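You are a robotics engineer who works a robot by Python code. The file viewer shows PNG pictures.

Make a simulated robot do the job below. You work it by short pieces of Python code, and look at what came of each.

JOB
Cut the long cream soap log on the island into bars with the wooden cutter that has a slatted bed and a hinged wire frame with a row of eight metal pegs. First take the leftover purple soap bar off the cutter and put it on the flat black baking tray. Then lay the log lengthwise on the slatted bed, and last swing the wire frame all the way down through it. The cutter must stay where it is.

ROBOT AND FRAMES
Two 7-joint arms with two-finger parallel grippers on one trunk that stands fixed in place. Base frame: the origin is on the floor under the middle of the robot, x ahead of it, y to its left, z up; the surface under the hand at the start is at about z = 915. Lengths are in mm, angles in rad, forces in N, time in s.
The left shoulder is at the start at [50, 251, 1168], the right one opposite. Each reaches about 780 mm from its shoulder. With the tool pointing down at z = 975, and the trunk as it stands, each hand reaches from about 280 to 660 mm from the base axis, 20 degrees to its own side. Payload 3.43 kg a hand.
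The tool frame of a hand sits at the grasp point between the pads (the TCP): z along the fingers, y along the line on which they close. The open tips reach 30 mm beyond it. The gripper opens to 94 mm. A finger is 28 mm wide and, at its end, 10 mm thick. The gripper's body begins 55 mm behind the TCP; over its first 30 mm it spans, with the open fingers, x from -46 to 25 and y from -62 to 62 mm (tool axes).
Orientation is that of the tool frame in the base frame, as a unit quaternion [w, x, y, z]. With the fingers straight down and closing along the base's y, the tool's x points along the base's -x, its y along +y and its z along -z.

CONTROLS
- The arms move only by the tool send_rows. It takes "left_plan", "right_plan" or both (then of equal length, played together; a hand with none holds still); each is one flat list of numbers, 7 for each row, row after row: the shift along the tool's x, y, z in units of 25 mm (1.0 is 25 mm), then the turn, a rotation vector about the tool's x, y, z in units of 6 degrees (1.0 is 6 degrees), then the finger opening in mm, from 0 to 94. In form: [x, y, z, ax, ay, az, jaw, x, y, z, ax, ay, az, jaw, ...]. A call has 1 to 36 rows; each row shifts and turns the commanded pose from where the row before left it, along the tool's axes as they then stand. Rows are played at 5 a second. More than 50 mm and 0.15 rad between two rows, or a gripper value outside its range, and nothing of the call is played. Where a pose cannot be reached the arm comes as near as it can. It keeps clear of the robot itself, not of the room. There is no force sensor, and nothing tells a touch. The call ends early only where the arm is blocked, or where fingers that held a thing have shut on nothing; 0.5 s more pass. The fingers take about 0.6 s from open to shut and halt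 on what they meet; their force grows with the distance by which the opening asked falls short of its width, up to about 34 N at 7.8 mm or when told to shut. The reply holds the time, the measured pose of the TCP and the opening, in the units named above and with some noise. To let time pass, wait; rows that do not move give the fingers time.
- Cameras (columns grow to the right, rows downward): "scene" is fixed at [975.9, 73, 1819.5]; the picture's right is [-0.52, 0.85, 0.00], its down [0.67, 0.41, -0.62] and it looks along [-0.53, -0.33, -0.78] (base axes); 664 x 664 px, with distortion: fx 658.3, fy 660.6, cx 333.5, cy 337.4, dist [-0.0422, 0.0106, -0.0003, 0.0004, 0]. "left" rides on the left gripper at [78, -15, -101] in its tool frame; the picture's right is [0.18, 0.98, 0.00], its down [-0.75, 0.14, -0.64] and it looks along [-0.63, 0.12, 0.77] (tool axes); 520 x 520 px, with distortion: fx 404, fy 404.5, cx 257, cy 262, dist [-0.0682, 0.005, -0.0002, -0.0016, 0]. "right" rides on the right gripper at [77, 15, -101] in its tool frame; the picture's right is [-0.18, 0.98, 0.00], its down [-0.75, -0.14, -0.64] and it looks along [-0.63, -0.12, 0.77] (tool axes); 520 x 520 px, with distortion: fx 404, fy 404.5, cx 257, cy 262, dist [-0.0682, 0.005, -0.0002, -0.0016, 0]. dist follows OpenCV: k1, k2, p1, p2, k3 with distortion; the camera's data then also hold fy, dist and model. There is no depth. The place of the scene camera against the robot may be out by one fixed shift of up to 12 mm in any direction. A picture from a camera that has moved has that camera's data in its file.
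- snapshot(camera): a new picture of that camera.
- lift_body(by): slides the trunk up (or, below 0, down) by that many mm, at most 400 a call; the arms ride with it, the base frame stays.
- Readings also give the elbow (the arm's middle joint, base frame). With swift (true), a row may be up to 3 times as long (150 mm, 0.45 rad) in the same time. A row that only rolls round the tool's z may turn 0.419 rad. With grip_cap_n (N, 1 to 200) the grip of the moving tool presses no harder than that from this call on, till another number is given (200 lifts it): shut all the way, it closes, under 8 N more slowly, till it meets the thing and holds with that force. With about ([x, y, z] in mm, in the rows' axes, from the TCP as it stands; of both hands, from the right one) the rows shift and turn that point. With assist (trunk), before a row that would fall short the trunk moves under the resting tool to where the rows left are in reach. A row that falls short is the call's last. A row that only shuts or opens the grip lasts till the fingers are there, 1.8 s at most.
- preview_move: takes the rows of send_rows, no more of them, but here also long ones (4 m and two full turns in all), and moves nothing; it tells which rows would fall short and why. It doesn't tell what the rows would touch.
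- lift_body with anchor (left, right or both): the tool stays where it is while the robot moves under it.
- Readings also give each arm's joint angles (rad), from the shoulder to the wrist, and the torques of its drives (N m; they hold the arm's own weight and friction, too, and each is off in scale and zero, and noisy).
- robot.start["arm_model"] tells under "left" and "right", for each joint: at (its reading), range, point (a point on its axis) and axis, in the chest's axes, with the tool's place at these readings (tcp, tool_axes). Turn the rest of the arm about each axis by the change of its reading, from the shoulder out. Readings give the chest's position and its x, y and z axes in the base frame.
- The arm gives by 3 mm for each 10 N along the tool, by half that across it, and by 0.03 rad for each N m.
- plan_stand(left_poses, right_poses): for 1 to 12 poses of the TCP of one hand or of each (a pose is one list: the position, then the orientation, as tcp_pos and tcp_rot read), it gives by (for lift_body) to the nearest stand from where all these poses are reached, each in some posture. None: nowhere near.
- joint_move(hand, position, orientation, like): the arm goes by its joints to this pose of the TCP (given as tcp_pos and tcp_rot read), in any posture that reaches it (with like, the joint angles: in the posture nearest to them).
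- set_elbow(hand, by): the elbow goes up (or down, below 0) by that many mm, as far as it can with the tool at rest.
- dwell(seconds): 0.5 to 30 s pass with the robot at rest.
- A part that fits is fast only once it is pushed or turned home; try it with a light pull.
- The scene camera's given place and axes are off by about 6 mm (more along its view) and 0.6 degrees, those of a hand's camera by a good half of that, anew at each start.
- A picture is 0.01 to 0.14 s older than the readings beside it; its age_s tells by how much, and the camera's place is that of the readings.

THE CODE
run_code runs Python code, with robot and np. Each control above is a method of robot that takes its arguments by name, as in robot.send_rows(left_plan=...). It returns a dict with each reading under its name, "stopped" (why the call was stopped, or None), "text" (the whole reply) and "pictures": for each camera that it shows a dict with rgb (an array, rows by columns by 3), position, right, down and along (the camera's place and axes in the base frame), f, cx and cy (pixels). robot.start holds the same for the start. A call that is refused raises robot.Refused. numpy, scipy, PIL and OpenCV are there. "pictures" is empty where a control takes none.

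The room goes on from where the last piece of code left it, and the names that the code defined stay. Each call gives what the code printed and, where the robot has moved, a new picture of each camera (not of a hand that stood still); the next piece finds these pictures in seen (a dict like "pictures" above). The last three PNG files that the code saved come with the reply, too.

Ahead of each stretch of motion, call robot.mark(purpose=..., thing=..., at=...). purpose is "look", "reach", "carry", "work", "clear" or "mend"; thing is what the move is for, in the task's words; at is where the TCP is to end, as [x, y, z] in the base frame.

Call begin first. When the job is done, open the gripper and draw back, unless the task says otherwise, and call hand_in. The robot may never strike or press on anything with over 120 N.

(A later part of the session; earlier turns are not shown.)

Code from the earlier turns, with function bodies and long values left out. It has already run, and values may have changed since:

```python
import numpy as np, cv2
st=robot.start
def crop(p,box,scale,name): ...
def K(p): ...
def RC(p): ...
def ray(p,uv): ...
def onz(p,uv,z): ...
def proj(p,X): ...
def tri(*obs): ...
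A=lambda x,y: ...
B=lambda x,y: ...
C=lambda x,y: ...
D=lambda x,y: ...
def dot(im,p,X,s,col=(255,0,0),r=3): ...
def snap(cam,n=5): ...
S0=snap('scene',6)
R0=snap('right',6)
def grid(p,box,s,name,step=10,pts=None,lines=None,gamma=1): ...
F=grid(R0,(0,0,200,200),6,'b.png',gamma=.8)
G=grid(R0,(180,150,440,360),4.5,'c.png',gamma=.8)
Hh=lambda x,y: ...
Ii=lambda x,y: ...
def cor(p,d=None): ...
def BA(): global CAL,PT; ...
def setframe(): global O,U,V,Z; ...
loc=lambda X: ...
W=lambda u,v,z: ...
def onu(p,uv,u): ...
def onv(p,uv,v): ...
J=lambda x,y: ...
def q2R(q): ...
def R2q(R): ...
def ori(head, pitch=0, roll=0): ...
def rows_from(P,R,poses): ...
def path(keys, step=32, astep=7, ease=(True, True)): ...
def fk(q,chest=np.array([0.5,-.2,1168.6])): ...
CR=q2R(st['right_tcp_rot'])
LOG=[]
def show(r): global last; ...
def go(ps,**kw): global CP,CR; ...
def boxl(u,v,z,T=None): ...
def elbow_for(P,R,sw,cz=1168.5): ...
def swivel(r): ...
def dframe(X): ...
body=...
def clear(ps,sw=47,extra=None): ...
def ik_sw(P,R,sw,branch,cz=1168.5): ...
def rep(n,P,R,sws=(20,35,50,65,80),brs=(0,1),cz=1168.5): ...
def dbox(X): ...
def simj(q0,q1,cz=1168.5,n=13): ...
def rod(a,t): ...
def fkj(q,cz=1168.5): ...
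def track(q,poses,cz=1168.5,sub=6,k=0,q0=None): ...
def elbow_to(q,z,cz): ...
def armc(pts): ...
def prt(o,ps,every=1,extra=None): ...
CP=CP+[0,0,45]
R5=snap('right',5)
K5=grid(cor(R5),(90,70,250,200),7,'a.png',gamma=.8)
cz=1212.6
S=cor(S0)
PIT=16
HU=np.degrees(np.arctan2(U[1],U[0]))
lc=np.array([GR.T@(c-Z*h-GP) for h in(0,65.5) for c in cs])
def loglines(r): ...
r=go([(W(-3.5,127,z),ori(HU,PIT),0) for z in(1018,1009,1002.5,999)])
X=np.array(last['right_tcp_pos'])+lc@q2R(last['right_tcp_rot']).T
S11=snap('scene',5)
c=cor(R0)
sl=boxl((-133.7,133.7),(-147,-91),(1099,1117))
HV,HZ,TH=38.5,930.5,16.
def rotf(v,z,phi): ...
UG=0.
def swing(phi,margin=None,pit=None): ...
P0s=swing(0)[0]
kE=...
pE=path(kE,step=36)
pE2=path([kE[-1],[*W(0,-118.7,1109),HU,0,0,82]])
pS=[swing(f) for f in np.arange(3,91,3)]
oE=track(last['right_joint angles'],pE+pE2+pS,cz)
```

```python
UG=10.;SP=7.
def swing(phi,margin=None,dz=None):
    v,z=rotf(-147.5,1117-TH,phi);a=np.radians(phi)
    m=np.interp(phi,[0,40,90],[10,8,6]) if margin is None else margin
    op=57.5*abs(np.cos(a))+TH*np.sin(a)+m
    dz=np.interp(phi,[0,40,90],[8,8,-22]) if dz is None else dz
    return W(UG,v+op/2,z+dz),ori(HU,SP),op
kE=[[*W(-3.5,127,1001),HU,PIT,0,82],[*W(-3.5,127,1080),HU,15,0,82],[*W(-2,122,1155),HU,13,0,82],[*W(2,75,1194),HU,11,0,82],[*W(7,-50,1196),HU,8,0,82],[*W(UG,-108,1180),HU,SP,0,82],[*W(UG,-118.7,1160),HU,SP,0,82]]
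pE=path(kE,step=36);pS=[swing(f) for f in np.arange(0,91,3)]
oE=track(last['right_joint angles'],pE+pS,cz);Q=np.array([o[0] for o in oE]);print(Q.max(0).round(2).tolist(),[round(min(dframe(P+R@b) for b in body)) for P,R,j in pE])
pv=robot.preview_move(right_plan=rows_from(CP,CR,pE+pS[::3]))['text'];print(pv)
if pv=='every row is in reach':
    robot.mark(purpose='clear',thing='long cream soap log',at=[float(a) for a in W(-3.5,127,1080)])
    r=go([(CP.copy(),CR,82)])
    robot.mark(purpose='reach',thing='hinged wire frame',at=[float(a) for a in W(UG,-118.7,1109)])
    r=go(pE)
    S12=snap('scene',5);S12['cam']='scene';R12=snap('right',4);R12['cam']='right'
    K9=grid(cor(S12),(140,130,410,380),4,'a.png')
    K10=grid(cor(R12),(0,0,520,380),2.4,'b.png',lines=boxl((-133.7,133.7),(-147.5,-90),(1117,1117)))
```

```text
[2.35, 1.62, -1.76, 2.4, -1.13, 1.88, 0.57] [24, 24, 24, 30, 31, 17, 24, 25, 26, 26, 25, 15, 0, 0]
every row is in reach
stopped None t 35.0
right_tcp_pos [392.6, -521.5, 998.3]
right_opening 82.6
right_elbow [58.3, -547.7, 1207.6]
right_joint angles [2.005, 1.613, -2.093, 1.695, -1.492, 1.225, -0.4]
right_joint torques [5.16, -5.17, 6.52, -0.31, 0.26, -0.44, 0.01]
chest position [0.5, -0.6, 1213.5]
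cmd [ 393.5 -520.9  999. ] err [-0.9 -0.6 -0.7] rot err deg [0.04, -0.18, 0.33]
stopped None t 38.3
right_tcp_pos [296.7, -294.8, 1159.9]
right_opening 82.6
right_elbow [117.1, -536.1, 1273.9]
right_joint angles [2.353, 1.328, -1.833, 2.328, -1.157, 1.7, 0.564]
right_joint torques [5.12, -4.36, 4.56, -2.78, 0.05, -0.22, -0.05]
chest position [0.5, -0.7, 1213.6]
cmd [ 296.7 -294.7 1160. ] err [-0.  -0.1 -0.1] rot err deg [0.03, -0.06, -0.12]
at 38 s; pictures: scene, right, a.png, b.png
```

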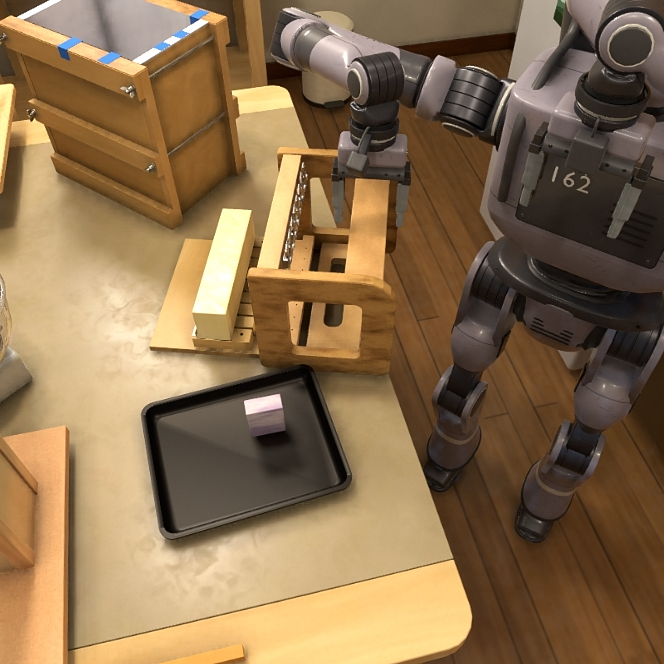

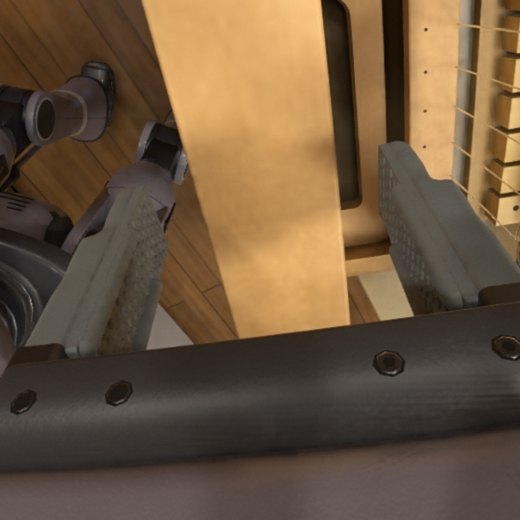

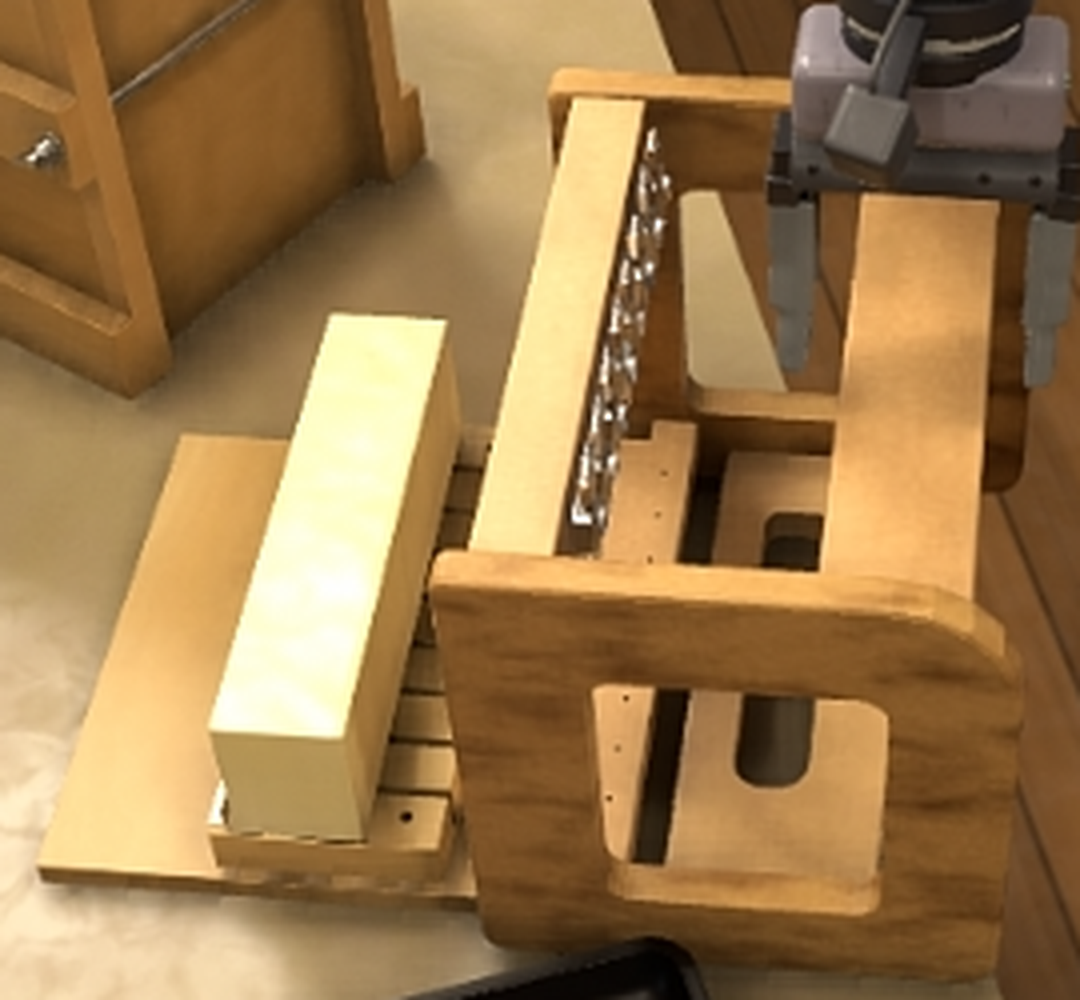

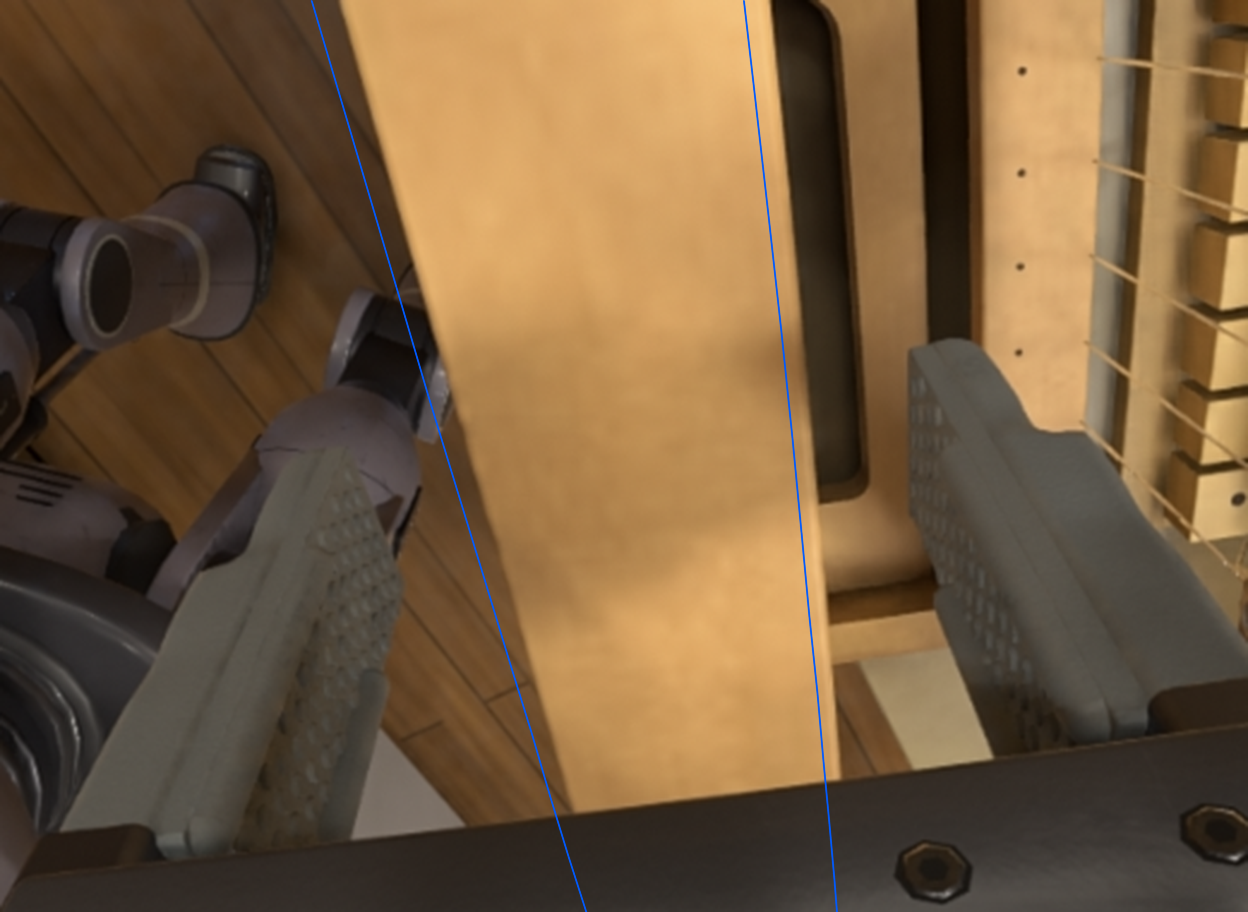

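```python
def swing(phi,margin=None,dz=None):
    v,z=rotf(-146.5,1117-TH,phi);a=np.radians(phi)
    m=np.interp(phi,[0,40,90],[10,9,6]) if margin is None else margin
    op=57.5*abs(np.cos(a))+TH*np.sin(a)+m
    dz=np.interp(phi,[0,40,90],[4,4,-22]) if dz is None else dz
    return W(UG,v+op/2,z+dz),ori(HU,SP),op
def framel(phi):
    T=lambda v,z:rotf(v,z,phi)
    out=[(40,915.5),(47,923),(47,1129),(42,1137),(-114,1137),(-145,1124),(-166,1091),(-166,926),(-158,915.5)]
    L=[(W(u,*T(*out[i])),W(u,*T(*out[(i+1)%len(out)]))) for u in(150,-134) for i in range(len(out))]
    return L+boxl((-134,134),(-146.5,-89),(1117-TH,1117),T)+boxl((-134,134),(3.6,33.7),(1134.4,1134.4),T)+boxl((-133,133),(51,244),(927,927))
robot.mark(purpose='reach',thing='hinged wire frame',at=[float(a) for a in W(UG,-117.5,1105)])
r=go([(W(UG,-117.5,z),ori(HU,SP),j) for z,j in((1149,82),(1129,82),(1113,74),(1105,68))])
robot.mark(purpose='work',thing='hinged wire frame',at=[float(a) for a in swing(90)[0]])
r=go([swing(f) for f in(.5,2.5,5.5,9,13,17,21,25,29,32.5,35,36)])
S13=snap('scene',5);S13['cam']='scene';R13=snap('right',4);R13['cam']='right'
K9=grid(cor(S13),(140,110,410,380),4,'a.png',lines=framel(36))
K10=grid(cor(R13),(0,0,520,380),2.4,'b.png',lines=framel(36))
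```

```text
stopped None t 39.6
right_tcp_pos [296.0, -295.4, 1104.2]
right_opening 68.6
right_elbow [111.7, -540.8, 1251.9]
right_joint angles [2.22, 1.386, -1.901, 2.414, -1.326, 1.59, 0.565]
right_joint torques [5.88, -4.12, 4.94, -1.53, 0.07, -0.23, 0.0]
chest position [0.5, -0.6, 1213.6]
cmd [ 297.3 -295.7 1105. ] err [-1.3  0.3 -0.8] rot err deg [0.01, 0.05, -0.12]
stopped None t 42.4
right_tcp_pos [358.7, -421.1, 1180.5]
right_opening 65.7
right_elbow [102.7, -542.9, 1248.2]
right_joint angles [2.255, 1.426, -1.775, 1.897, -1.321, 1.866, 0.054]
right_joint torques [6.93, -5.47, 5.9, -1.03, 0.01, -0.21, 0.01]
chest position [0.5, -0.6, 1213.6]
cmd [ 358.9 -420.4 1181.2] err [-0.2 -0.7 -0.7] rot err deg [-0.13, 0.14, -0.12]
at 42 s; pictures: scene, right, a.png, b.png
```

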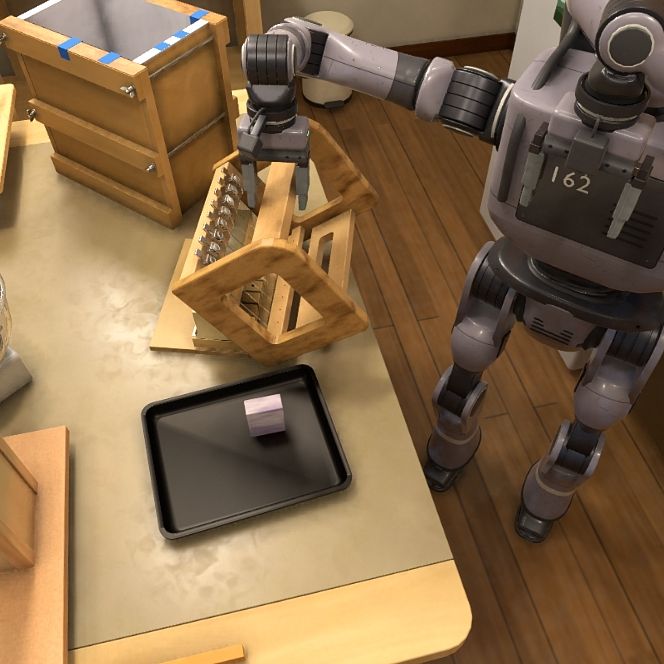

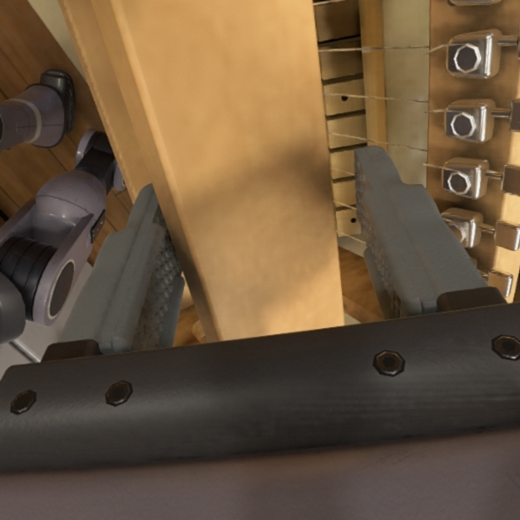

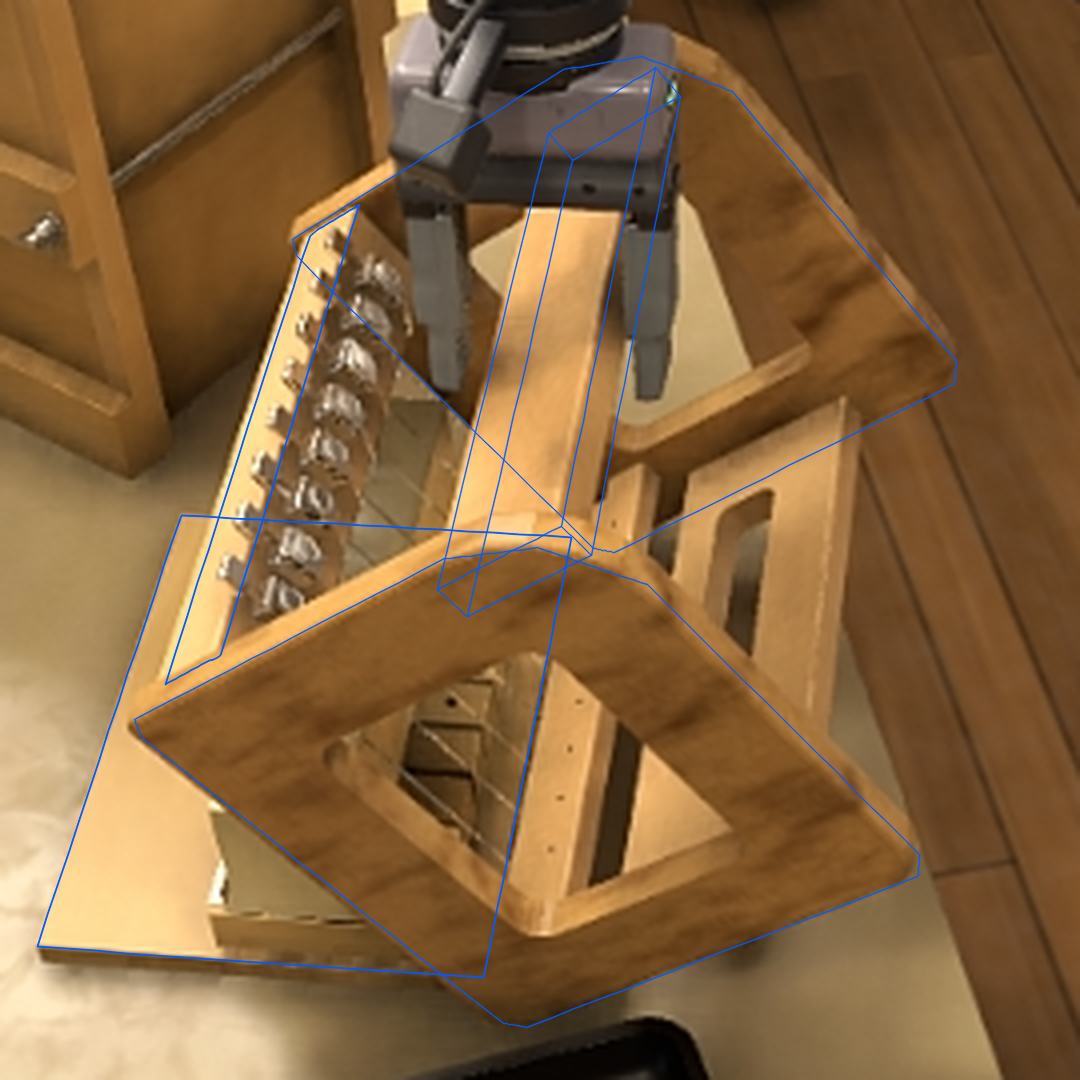

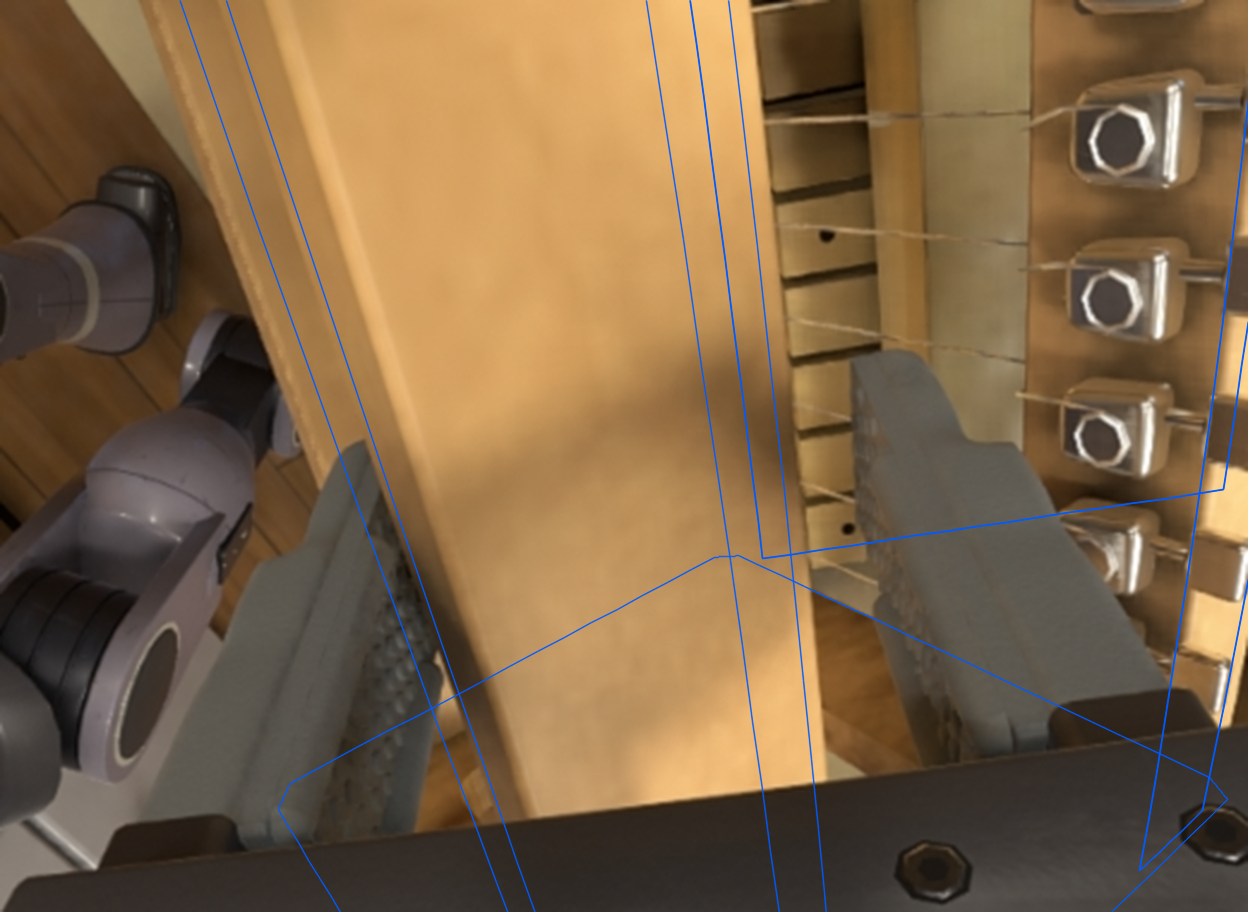

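```python
TH=17.
def check(phi):
    global SS,RR,K9,K10
    SS=snap('scene',4);SS['cam']='scene';RR=snap('right',3);RR['cam']='right'
    K9=grid(cor(SS),(110,110,380,390),4,'a.png',lines=framel(phi))
    K10=grid(cor(RR),(0,0,520,380),2.2,'b.png')
    print('err uvz',loc(np.array(last['right_tcp_pos']))-loc(CP),'tcp',loc(np.array(last['right_tcp_pos'])))
robot.mark(purpose='work',thing='hinged wire frame',at=[float(a) for a in swing(90)[0]])
r=go([swing(f) for f in(37.5,40,42.5,45,47.5,50,52.5,55,57,58)])
check(58)
```

```text
stopped None t 44.8
right_tcp_pos [397.1, -497.6, 1174.1]
right_opening 54.0
right_elbow [112.4, -538.9, 1254.5]
right_joint angles [2.253, 1.386, -1.878, 1.569, -1.408, 1.822, -0.265]
right_joint torques [6.39, -5.3, 5.12, -1.82, -1.12, -0.63, -0.06]
chest position [-0.5, 1.1, 1213.8]
cmd [ 398.3 -500.2 1171.9] err [-1.2  2.6  2.2] rot err deg [0.07, 0.19, 0.22]
err uvz [ 0.1 -2.9  2.2] tcp [  10.1  107.7 1174.1]
at 45 s; pictures: scene, right, a.png, b.png
```

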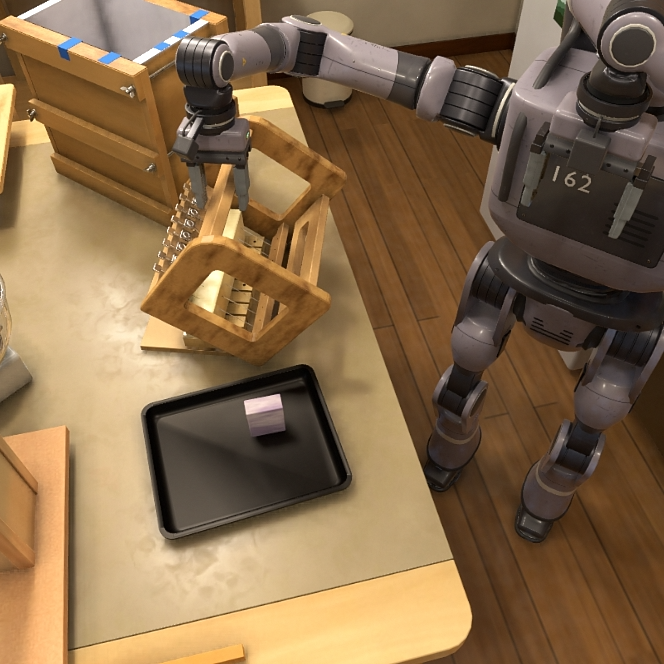

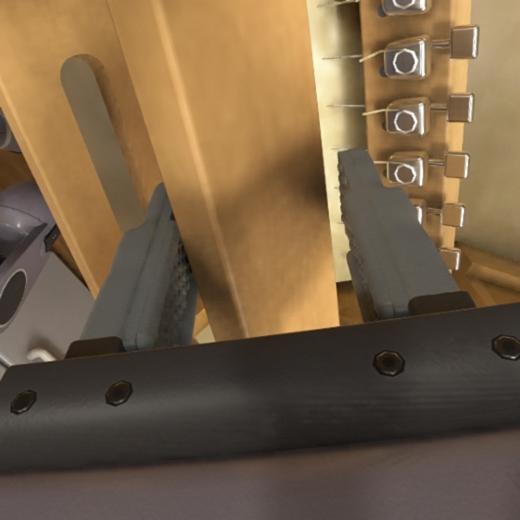

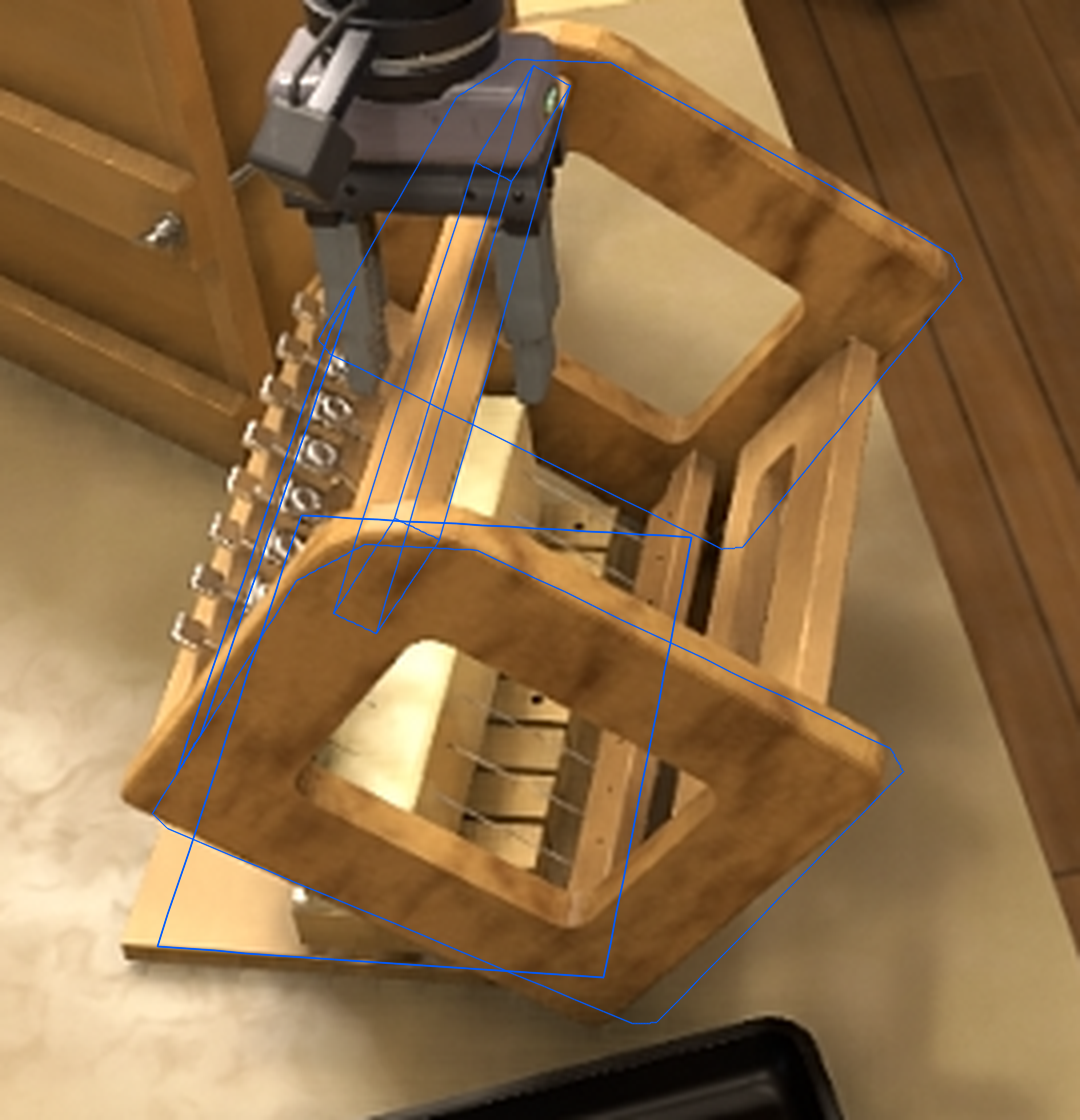

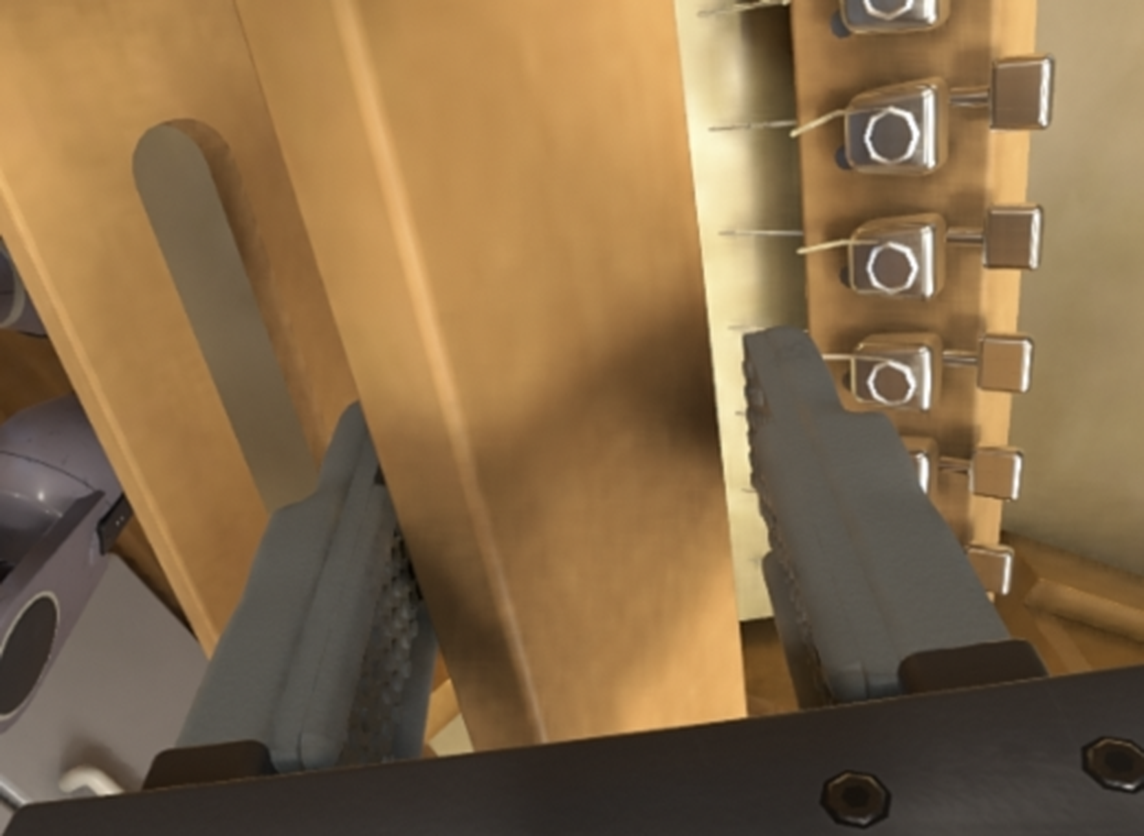

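```python
S14,R14=SS,RR
O0,U0,V0=O.copy(),U.copy(),V.copy()
from scipy.ndimage import map_coordinates,gaussian_filter
from scipy.optimize import minimize
def Wp(x,L):
    a=np.radians(HU+x[2]);u=np.array([np.cos(a),np.sin(a),0]);v=np.array([np.sin(a),-np.cos(a),0]);L=np.atleast_2d(L)
    return O0+x[0]*U0+x[1]*V0+L[:,:1]*u+L[:,1:2]*v+L[:,2:]*Z
def gray(p): return gaussian_filter(np.array(p['rgb'],float).mean(2),.6)
def samp(p,g,X): uv=proj(p,X);return map_coordinates(g,[uv[:,1],uv[:,0]],order=1)
pl=np.array([[150,v,z] for v in np.arange(-160,42,2.) for z in np.arange(930,1130,2.) if not(-132<v<-5 and 955<z<1095) and not(v<-115 and z>1095) and not(z<945 and -70<v<20)])
ref=samp(S,gray(S0),Wp([0,0,0],pl))
def platefit(p,x0):
    c=cor(p);g=gray(p)
    def f(y):
        v,z=rotf(pl[:,1],pl[:,2],y[2]);return -np.corrcoef(ref,samp(c,g,Wp([y[0],y[1],0],np.c_[pl[:,0],v,z])))[0,1]
    s=min([minimize(f,np.array(x0)+d,method='Nelder-Mead',options=dict(initial_simplex=np.array(x0)+d+np.r_[[[0,0,0]],np.diag([2,2,1.])])) for d in([0,0,0],[0,2,1.5],[0,-2,-1.5])],key=lambda s:s.fun)
    return s.x.round(2).tolist(),round(-s.fun,3)
print('36:',platefit(S13,[0,0,36]));print('now:',platefit(S14,[0,14,54]))
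c=cor(S14)
print('base corner',loc(onz(c,K9(123,945),927)),'was',loc(onz(S,A(78,864),927)))
print('far screw',loc(onz(c,K9(578,526),951.3)),'was',loc(PT['scr']),'mid',loc(onz(c,K9(537,699),951.3)))
# force estimate from torques: fit gravity model on free readings
def gfeat(q):
    P,R,pts,Jm=fkj(q,cz);ax=Jm[3:].T;out=[]
    for X,n in((pts[3],3),(pts[5],4),(P,7)):
        t=np.cross(ax,X-pts)[:,2]/1000;t[n:]=0;out.append(t)
    return np.array(out).T
free=[x for x in [st]+LOG[:-1] if not(25<x['clock']<34) and abs(x['clock']-19.6)>.1]
Af=np.concatenate([np.c_[gfeat(np.array(x['right_joint angles'])),np.eye(7)] for x in free]);bf=np.concatenate([x['right_joint torques'] for x in free]);sg=np.array([.6,.6,.45,.45,.07,.07,.06]);w=np.tile(1/sg,len(free))
gm=np.linalg.lstsq(Af*w[:,None],bf*w,rcond=None)[0];print(gm,(bf-Af@gm).reshape(-1,7).std(0).round(2).tolist())
def force(r,mom=False):
    q=np.array(r['right_joint angles']);t=np.array(r['right_joint torques'])-np.c_[gfeat(q),np.eye(7)]@gm;Jm=fkj(q,cz)[3]
    Aa=Jm[:3].T@np.c_[U,V,Z]
    if mom: Aa=np.c_[Aa,Jm[3:].T@U]
    return np.linalg.lstsq(Aa/sg[:,None],t/sg,rcond=None)[0].round(1).tolist()
print('force on cutter uvz',force(last),force(last,True))
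print('log weight',[force(x) for x in LOG if 27<x['clock']<33],'tray',[force(x) for x in LOG if abs(x['clock']-19.6)<.1])
```

```text
36: ([0.49, 4.17, 36.16], np.float64(0.897))
now: ([1.54, 20.5, 53.84], np.float64(0.868))
base corner [133.5 258.6 927. ] was [131.7 243.7 927. ]
far screw [-110.8  100.1  951.3] was [-111.3   83.9  951.3] mid [  0.3  99.9 951.3]
[19.4 12.4  7.  -0.3  0.1  0.1 -0.1  0.1 -0.1 -0. ] [0.37, 0.32, 0.25, 0.28, 0.05, 0.05, 0.03]
force on cutter uvz [0.5, 7.1, -3.4] [0.5, 6.0, -3.6, -0.2]
log weight [[0.2, 0.2, 7.9], [-0.8, 0.0, 9.8]] tray [[0.6, -0.4, -4.2]]
at 45 s; pictures: none, as the robot has not moved
```

```python
HV,HZ=40.,925.5
print(platefit(S13,[0,0,36]),platefit(S14,[0,15,54]))
def held(phi,sh,pre=0,lead=0,jaw=0,gv=-121.5,gz=1108.5):
    v,z=rotf(gv,gz,phi);return W(UG,v+sh,z-pre),ori(HU,SP,phi-90+lead),jaw
Pg=held(53.8,15.3)[0];print(loc(Pg),loc(CP))
pG=path([[*CP,HU,SP,0,54],[*Pg,HU,SP,53.8-90,40]],astep=8)
pH=[held(f,15.3,8) for f in np.arange(57,91,3)]
o=track(last['right_joint angles'],pG+pH,cz);prt(o,pG+pH,3)
pv=robot.preview_move(right_plan=rows_from(CP,CR,pG+pH))['text'];print(pv)
if pv=='every row is in reach':
    robot.mark(purpose='mend',thing='hinged wire frame',at=[float(a) for a in Pg])
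    r=go(pG+[(pG[-1][0],pG[-1][1],0)])
    def check(phi,sh):
        global SS,RR,K9,K10,FIT
        SS=snap('scene',4);SS['cam']='scene';RR=snap('right',3);RR['cam']='right'
        FIT=platefit(SS,[0,sh,phi]);print('fit u,v,phi',FIT)
        d=FIT[0][0]*U+FIT[0][1]*V
        K9=grid(cor(SS),(90,110,360,390),4,'a.png',lines=[(a+d,b+d) for a,b in framel(FIT[0][2])])
        print('err uvz',loc(np.array(last['right_tcp_pos']))-loc(CP),'tcp',loc(np.array(last['right_tcp_pos'])),'force',force(last),force(last,True))
    check(54,15)
```

```text
([0.43, 0.95, 36.16], np.float64(0.897)) ([0.86, 16.2, 53.83], np.float64(0.869))
[  10.   107.6 1163.9] [  10.   110.6 1171.9]
[ 398.2 -500.1 1171.3] [2.26, 1.4, -1.88, 1.61, -1.45, 1.81, -0.25] e 0 el [ 108. -541. 1253.] arm 107 hand 20 
[ 397.5 -498.6 1166.9] [2.28, 1.46, -1.89, 1.89, -1.77, 1.76, -0.14] e 0 el [  94. -545. 1241.] arm 108 hand 23 
[ 397.  -497.5 1163.9] [2.26, 1.49, -1.92, 2.07, -2.01, 1.75, -0.06] e 0 el [  87. -547. 1234.] arm 107 hand 23 
[ 413.6 -531.1 1144.5] [2.23, 1.49, -1.94, 1.85, -1.89, 1.65, -0.2] e 0 el [  89. -546. 1234.] arm 107 hand 37 
[ 428.8 -561.9 1127.6] [2.19, 1.44, -1.96, 1.6, -1.74, 1.58, -0.35] e 0 el [ 102. -544. 1241.] arm 106 hand 67 
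[ 442.7 -590.  1105.6] [2.11, 1.35, -1.98, 1.31, -1.57, 1.53, -0.53] e 0 el [ 126. -538. 1249.] arm 104 hand 101 
[ 454.9 -614.7 1079. ] [1.97, 1.22, -1.99, 0.96, -1.35, 1.53, -0.75] e 0 el [ 164. -524. 1252.] arm 99 hand 135 
every row is in reach
stopped None t 47.0
right_tcp_pos [395.7, -497.3, 1162.5]
right_opening 22.5
right_elbow [87.2, -544.1, 1237.1]
right_joint angles [2.22, 1.496, -1.885, 2.077, -2.025, 1.749, -0.049]
right_joint torques [6.91, -5.95, 7.28, -1.99, -1.3, -0.19, 0.06]
chest position [0.6, -0.4, 1213.1]
cmd [ 397.  -497.5 1163.9] err [-1.3  0.2 -1.4] rot err deg [-0.39, -0.11, -0.04]
fit u,v,phi ([0.95, 17.37, 53.59], np.float64(0.891))
err uvz [-1.1 -0.8 -1.4] tcp [   8.9  106.8 1162.5] force [-0.7, 2.2, 2.8] [-0.7, 3.2, 3.6, 0.3]
at 47 s; pictures: scene, right, a.png
```

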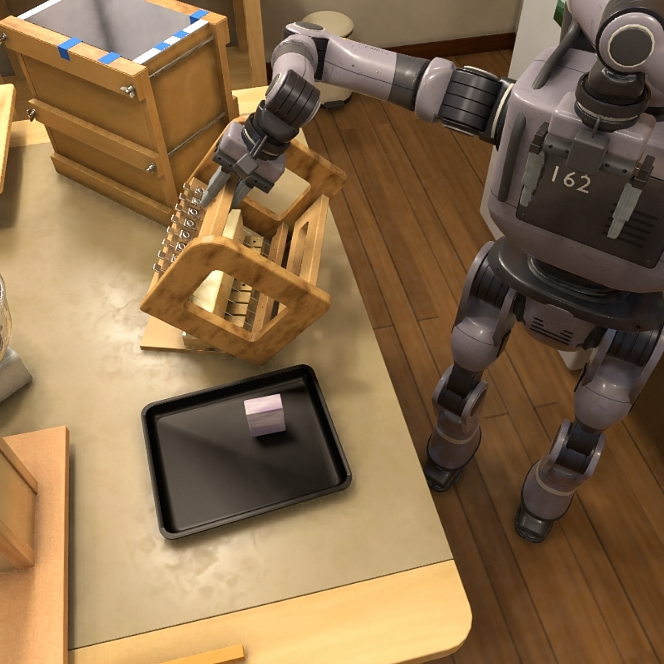

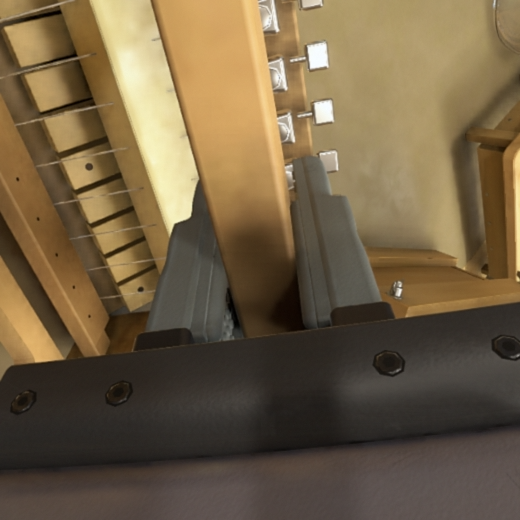

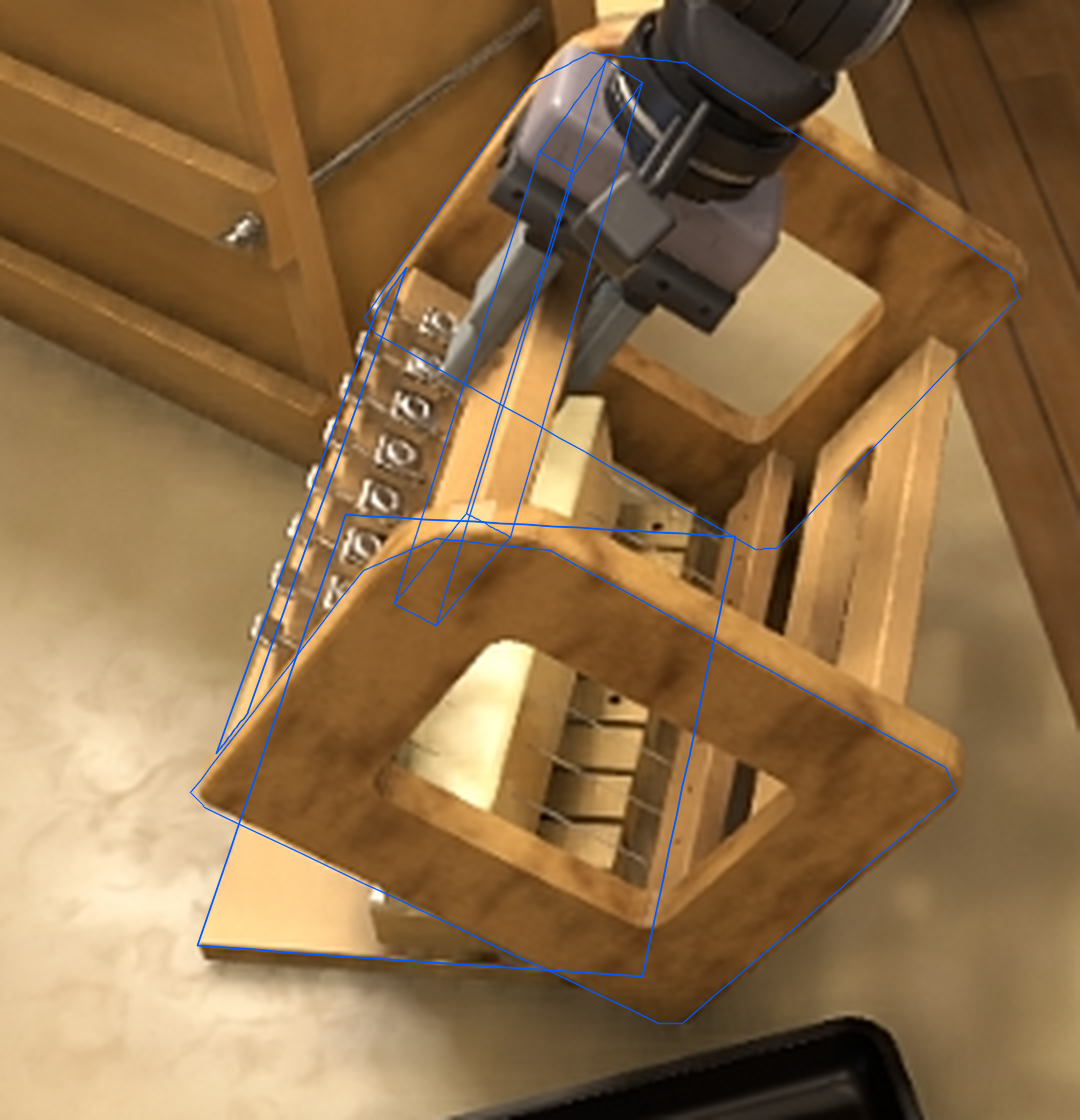

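```python
robot.mark(purpose='work',thing='hinged wire frame',at=[float(a) for a in held(90,15)[0]])
r=go([held(f,15.3,p,l) for f,p,l in((53.9,3,.7),(54.5,6,1.5),(56,7,2),(58,7,2),(60,7,2),(62,7,2),(63.5,7,2))])
check(63,16)
```

```text
stopped None t 48.8
right_tcp_pos [413.3, -526.8, 1156.1]
right_opening 24.6
right_elbow [89.7, -547.3, 1235.3]
right_joint angles [2.187, 1.478, -1.869, 1.843, -1.887, 1.667, -0.202]
right_joint torques [0.86, -1.2, 1.23, -4.1, 0.11, -0.15, 0.02]
chest position [-1.4, 1.4, 1213.8]
cmd [ 414.5 -532.9 1144.7] err [-1.2  6.1 11.4] rot err deg [-2.39, -1.37, 0.2]
fit u,v,phi ([2.23, 28.95, 59.14], np.float64(0.877))
err uvz [ 1.6 -6.  11.4] tcp [  11.6  141.  1156.1] force [1.6, 6.4, -18.4] [1.8, 12.2, -15.7, 1.3]
at 49 s; pictures: scene, right, a.png
```

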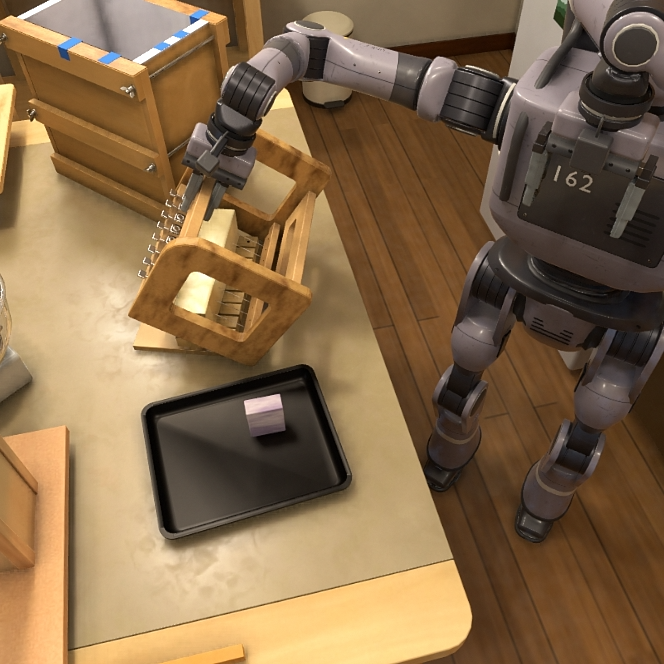

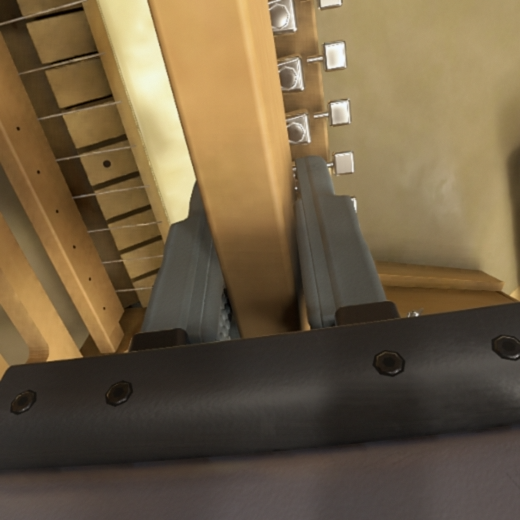

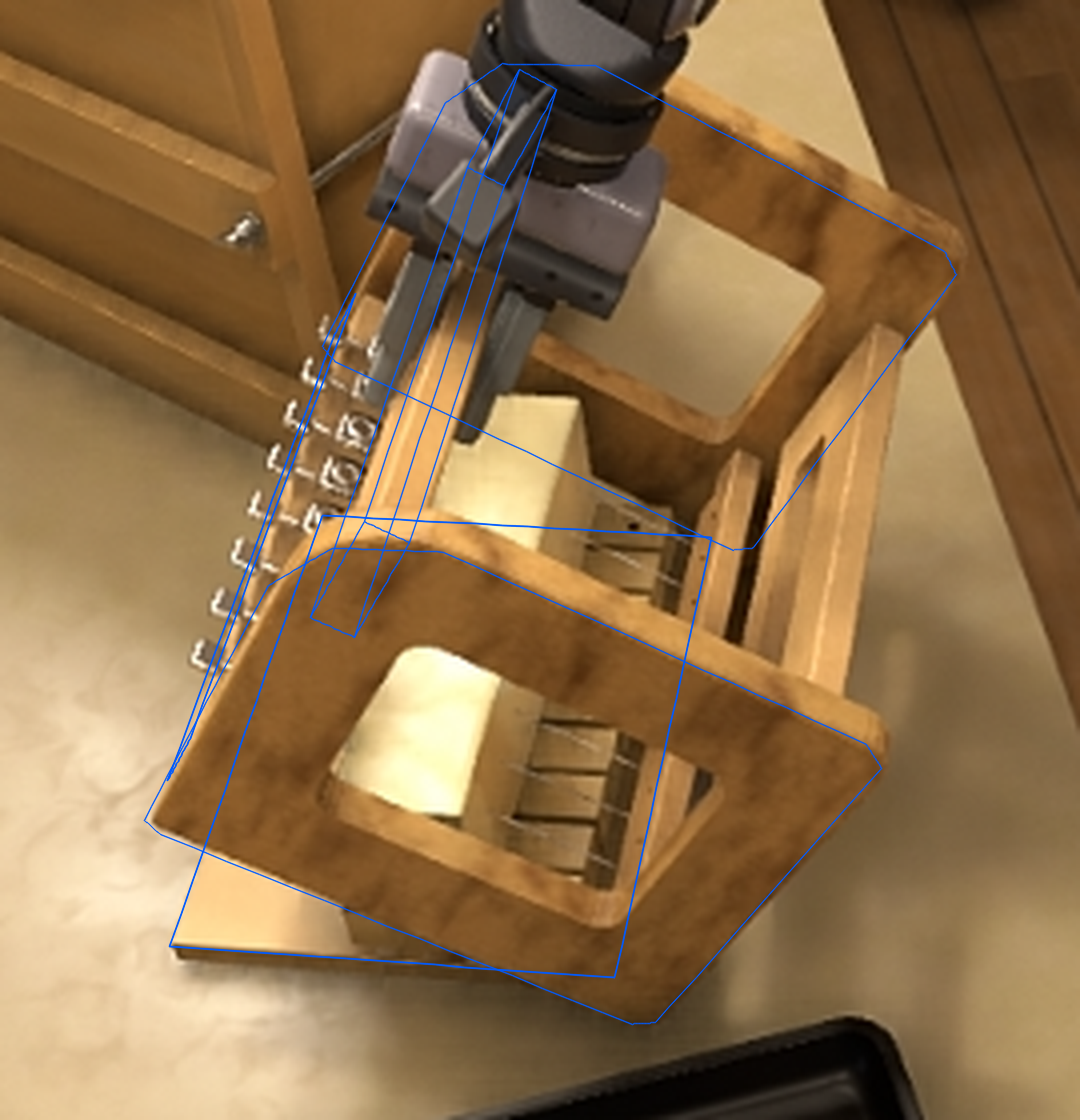

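```python
bp=np.array([[u,v,927] for u in np.arange(105,165,1.5) for v in np.arange(222,270,1.5)])
bref=samp(S,gray(S0),Wp([0,0,0],bp))
def basefit(p,x0):
    c=cor(p);g=gray(p);f=lambda y:-np.corrcoef(bref,samp(c,g,Wp([y[0],y[1],0],bp)))[0,1]
    s=minimize(f,x0,method='Nelder-Mead',options=dict(initial_simplex=np.array(x0)+np.r_[[[0,0]],np.diag([2.,2])]));return s.x.round(1).tolist(),round(-s.fun,3)
print('base',basefit(S14,[0,15]),basefit(SS,[0,27]))
robot.mark(purpose='work',thing='hinged wire frame',at=[float(a) for a in held(90,15)[0]])
r=go([held(63.5,15.3,p,2) for p in(11,16,20,22)])
check(61,27);print('base',basefit(SS,[0,27]))
```

```text
base ([0.9, 14.4], np.float64(0.963)) ([1.9, 27.0], np.float64(0.96))
stopped None t 49.9
right_tcp_pos [414.4, -527.2, 1151.6]
right_opening 24.5
right_elbow [91.2, -548.9, 1234.5]
right_joint angles [2.169, 1.487, -1.868, 1.847, -1.902, 1.641, -0.202]
right_joint torques [-5.63, 0.31, -6.22, -0.68, 3.16, 0.65, 0.29]
chest position [-2.7, 3.2, 1213.7]
cmd [ 414.5 -532.9 1129.7] err [-0.1  5.7 21.9] rot err deg [-2.71, -2.15, 0.33]
fit u,v,phi ([2.23, 29.09, 59.1], np.float64(0.877))
err uvz [ 2.5 -5.1 21.9] tcp [  12.5  141.9 1151.6] force [2.6, -2.3, -37.7] [2.9, 4.1, -34.7, 1.5]
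base ([1.9, 27.1], np.float64(0.959))
at 50 s; pictures: scene, right, a.png
```

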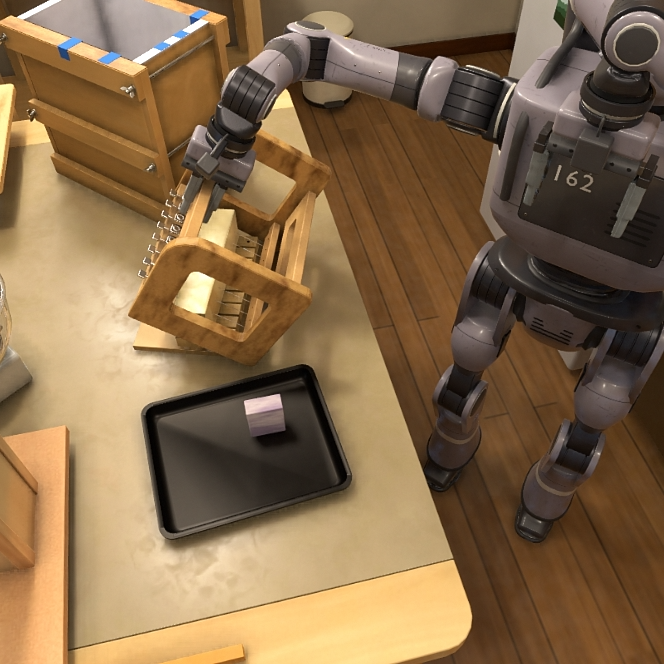

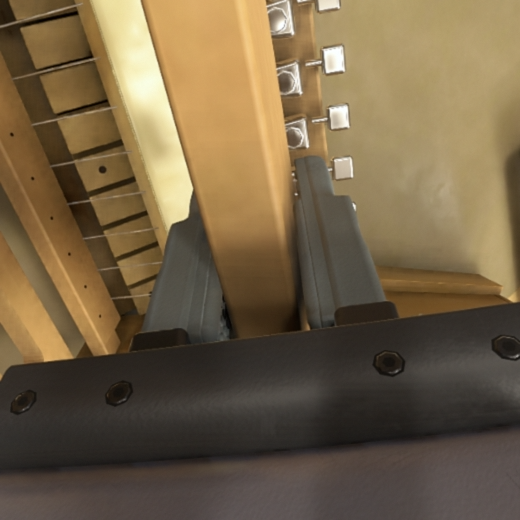

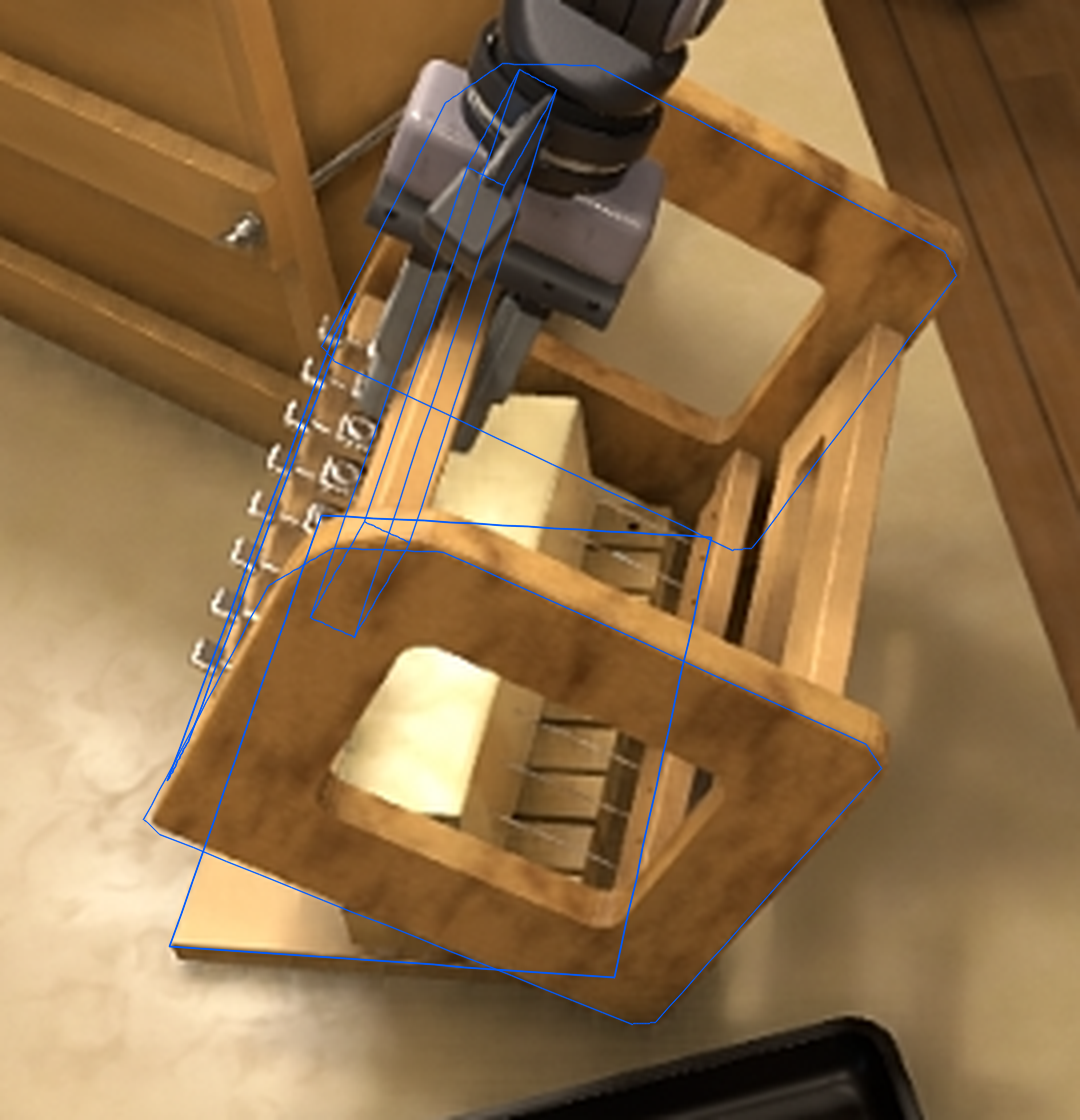

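```python
r=go([held(f,15.3,p,2) for f,p in((64.5,23),(66,24),(67.2,24),(68,24))])
check(62,28);print('base',basefit(SS,[0,28]))
```

```text
stopped None t 51.1
right_tcp_pos [422.5, -544.8, 1140.1]
right_opening 24.8
right_elbow [98.3, -544.2, 1239.2]
right_joint angles [2.143, 1.468, -1.874, 1.728, -1.84, 1.599, -0.276]
right_joint torques [-5.05, -0.65, -5.3, -1.17, 2.65, 0.88, 0.17]
chest position [-2.4, 3.1, 1213.6]
cmd [ 422.2 -548.5 1119.8] err [ 0.3  3.7 20.3] rot err deg [-2.96, -2.24, 0.31]
fit u,v,phi ([2.51, 28.93, 63.21], np.float64(0.878))
err uvz [ 1.9 -3.2 20.3] tcp [  11.9  161.3 1140.1] force [1.7, -3.0, -35.0] [2.0, 3.2, -32.6, 1.4]
base ([1.9, 27.3], np.float64(0.96))
at 51 s; pictures: scene, right, a.png
```

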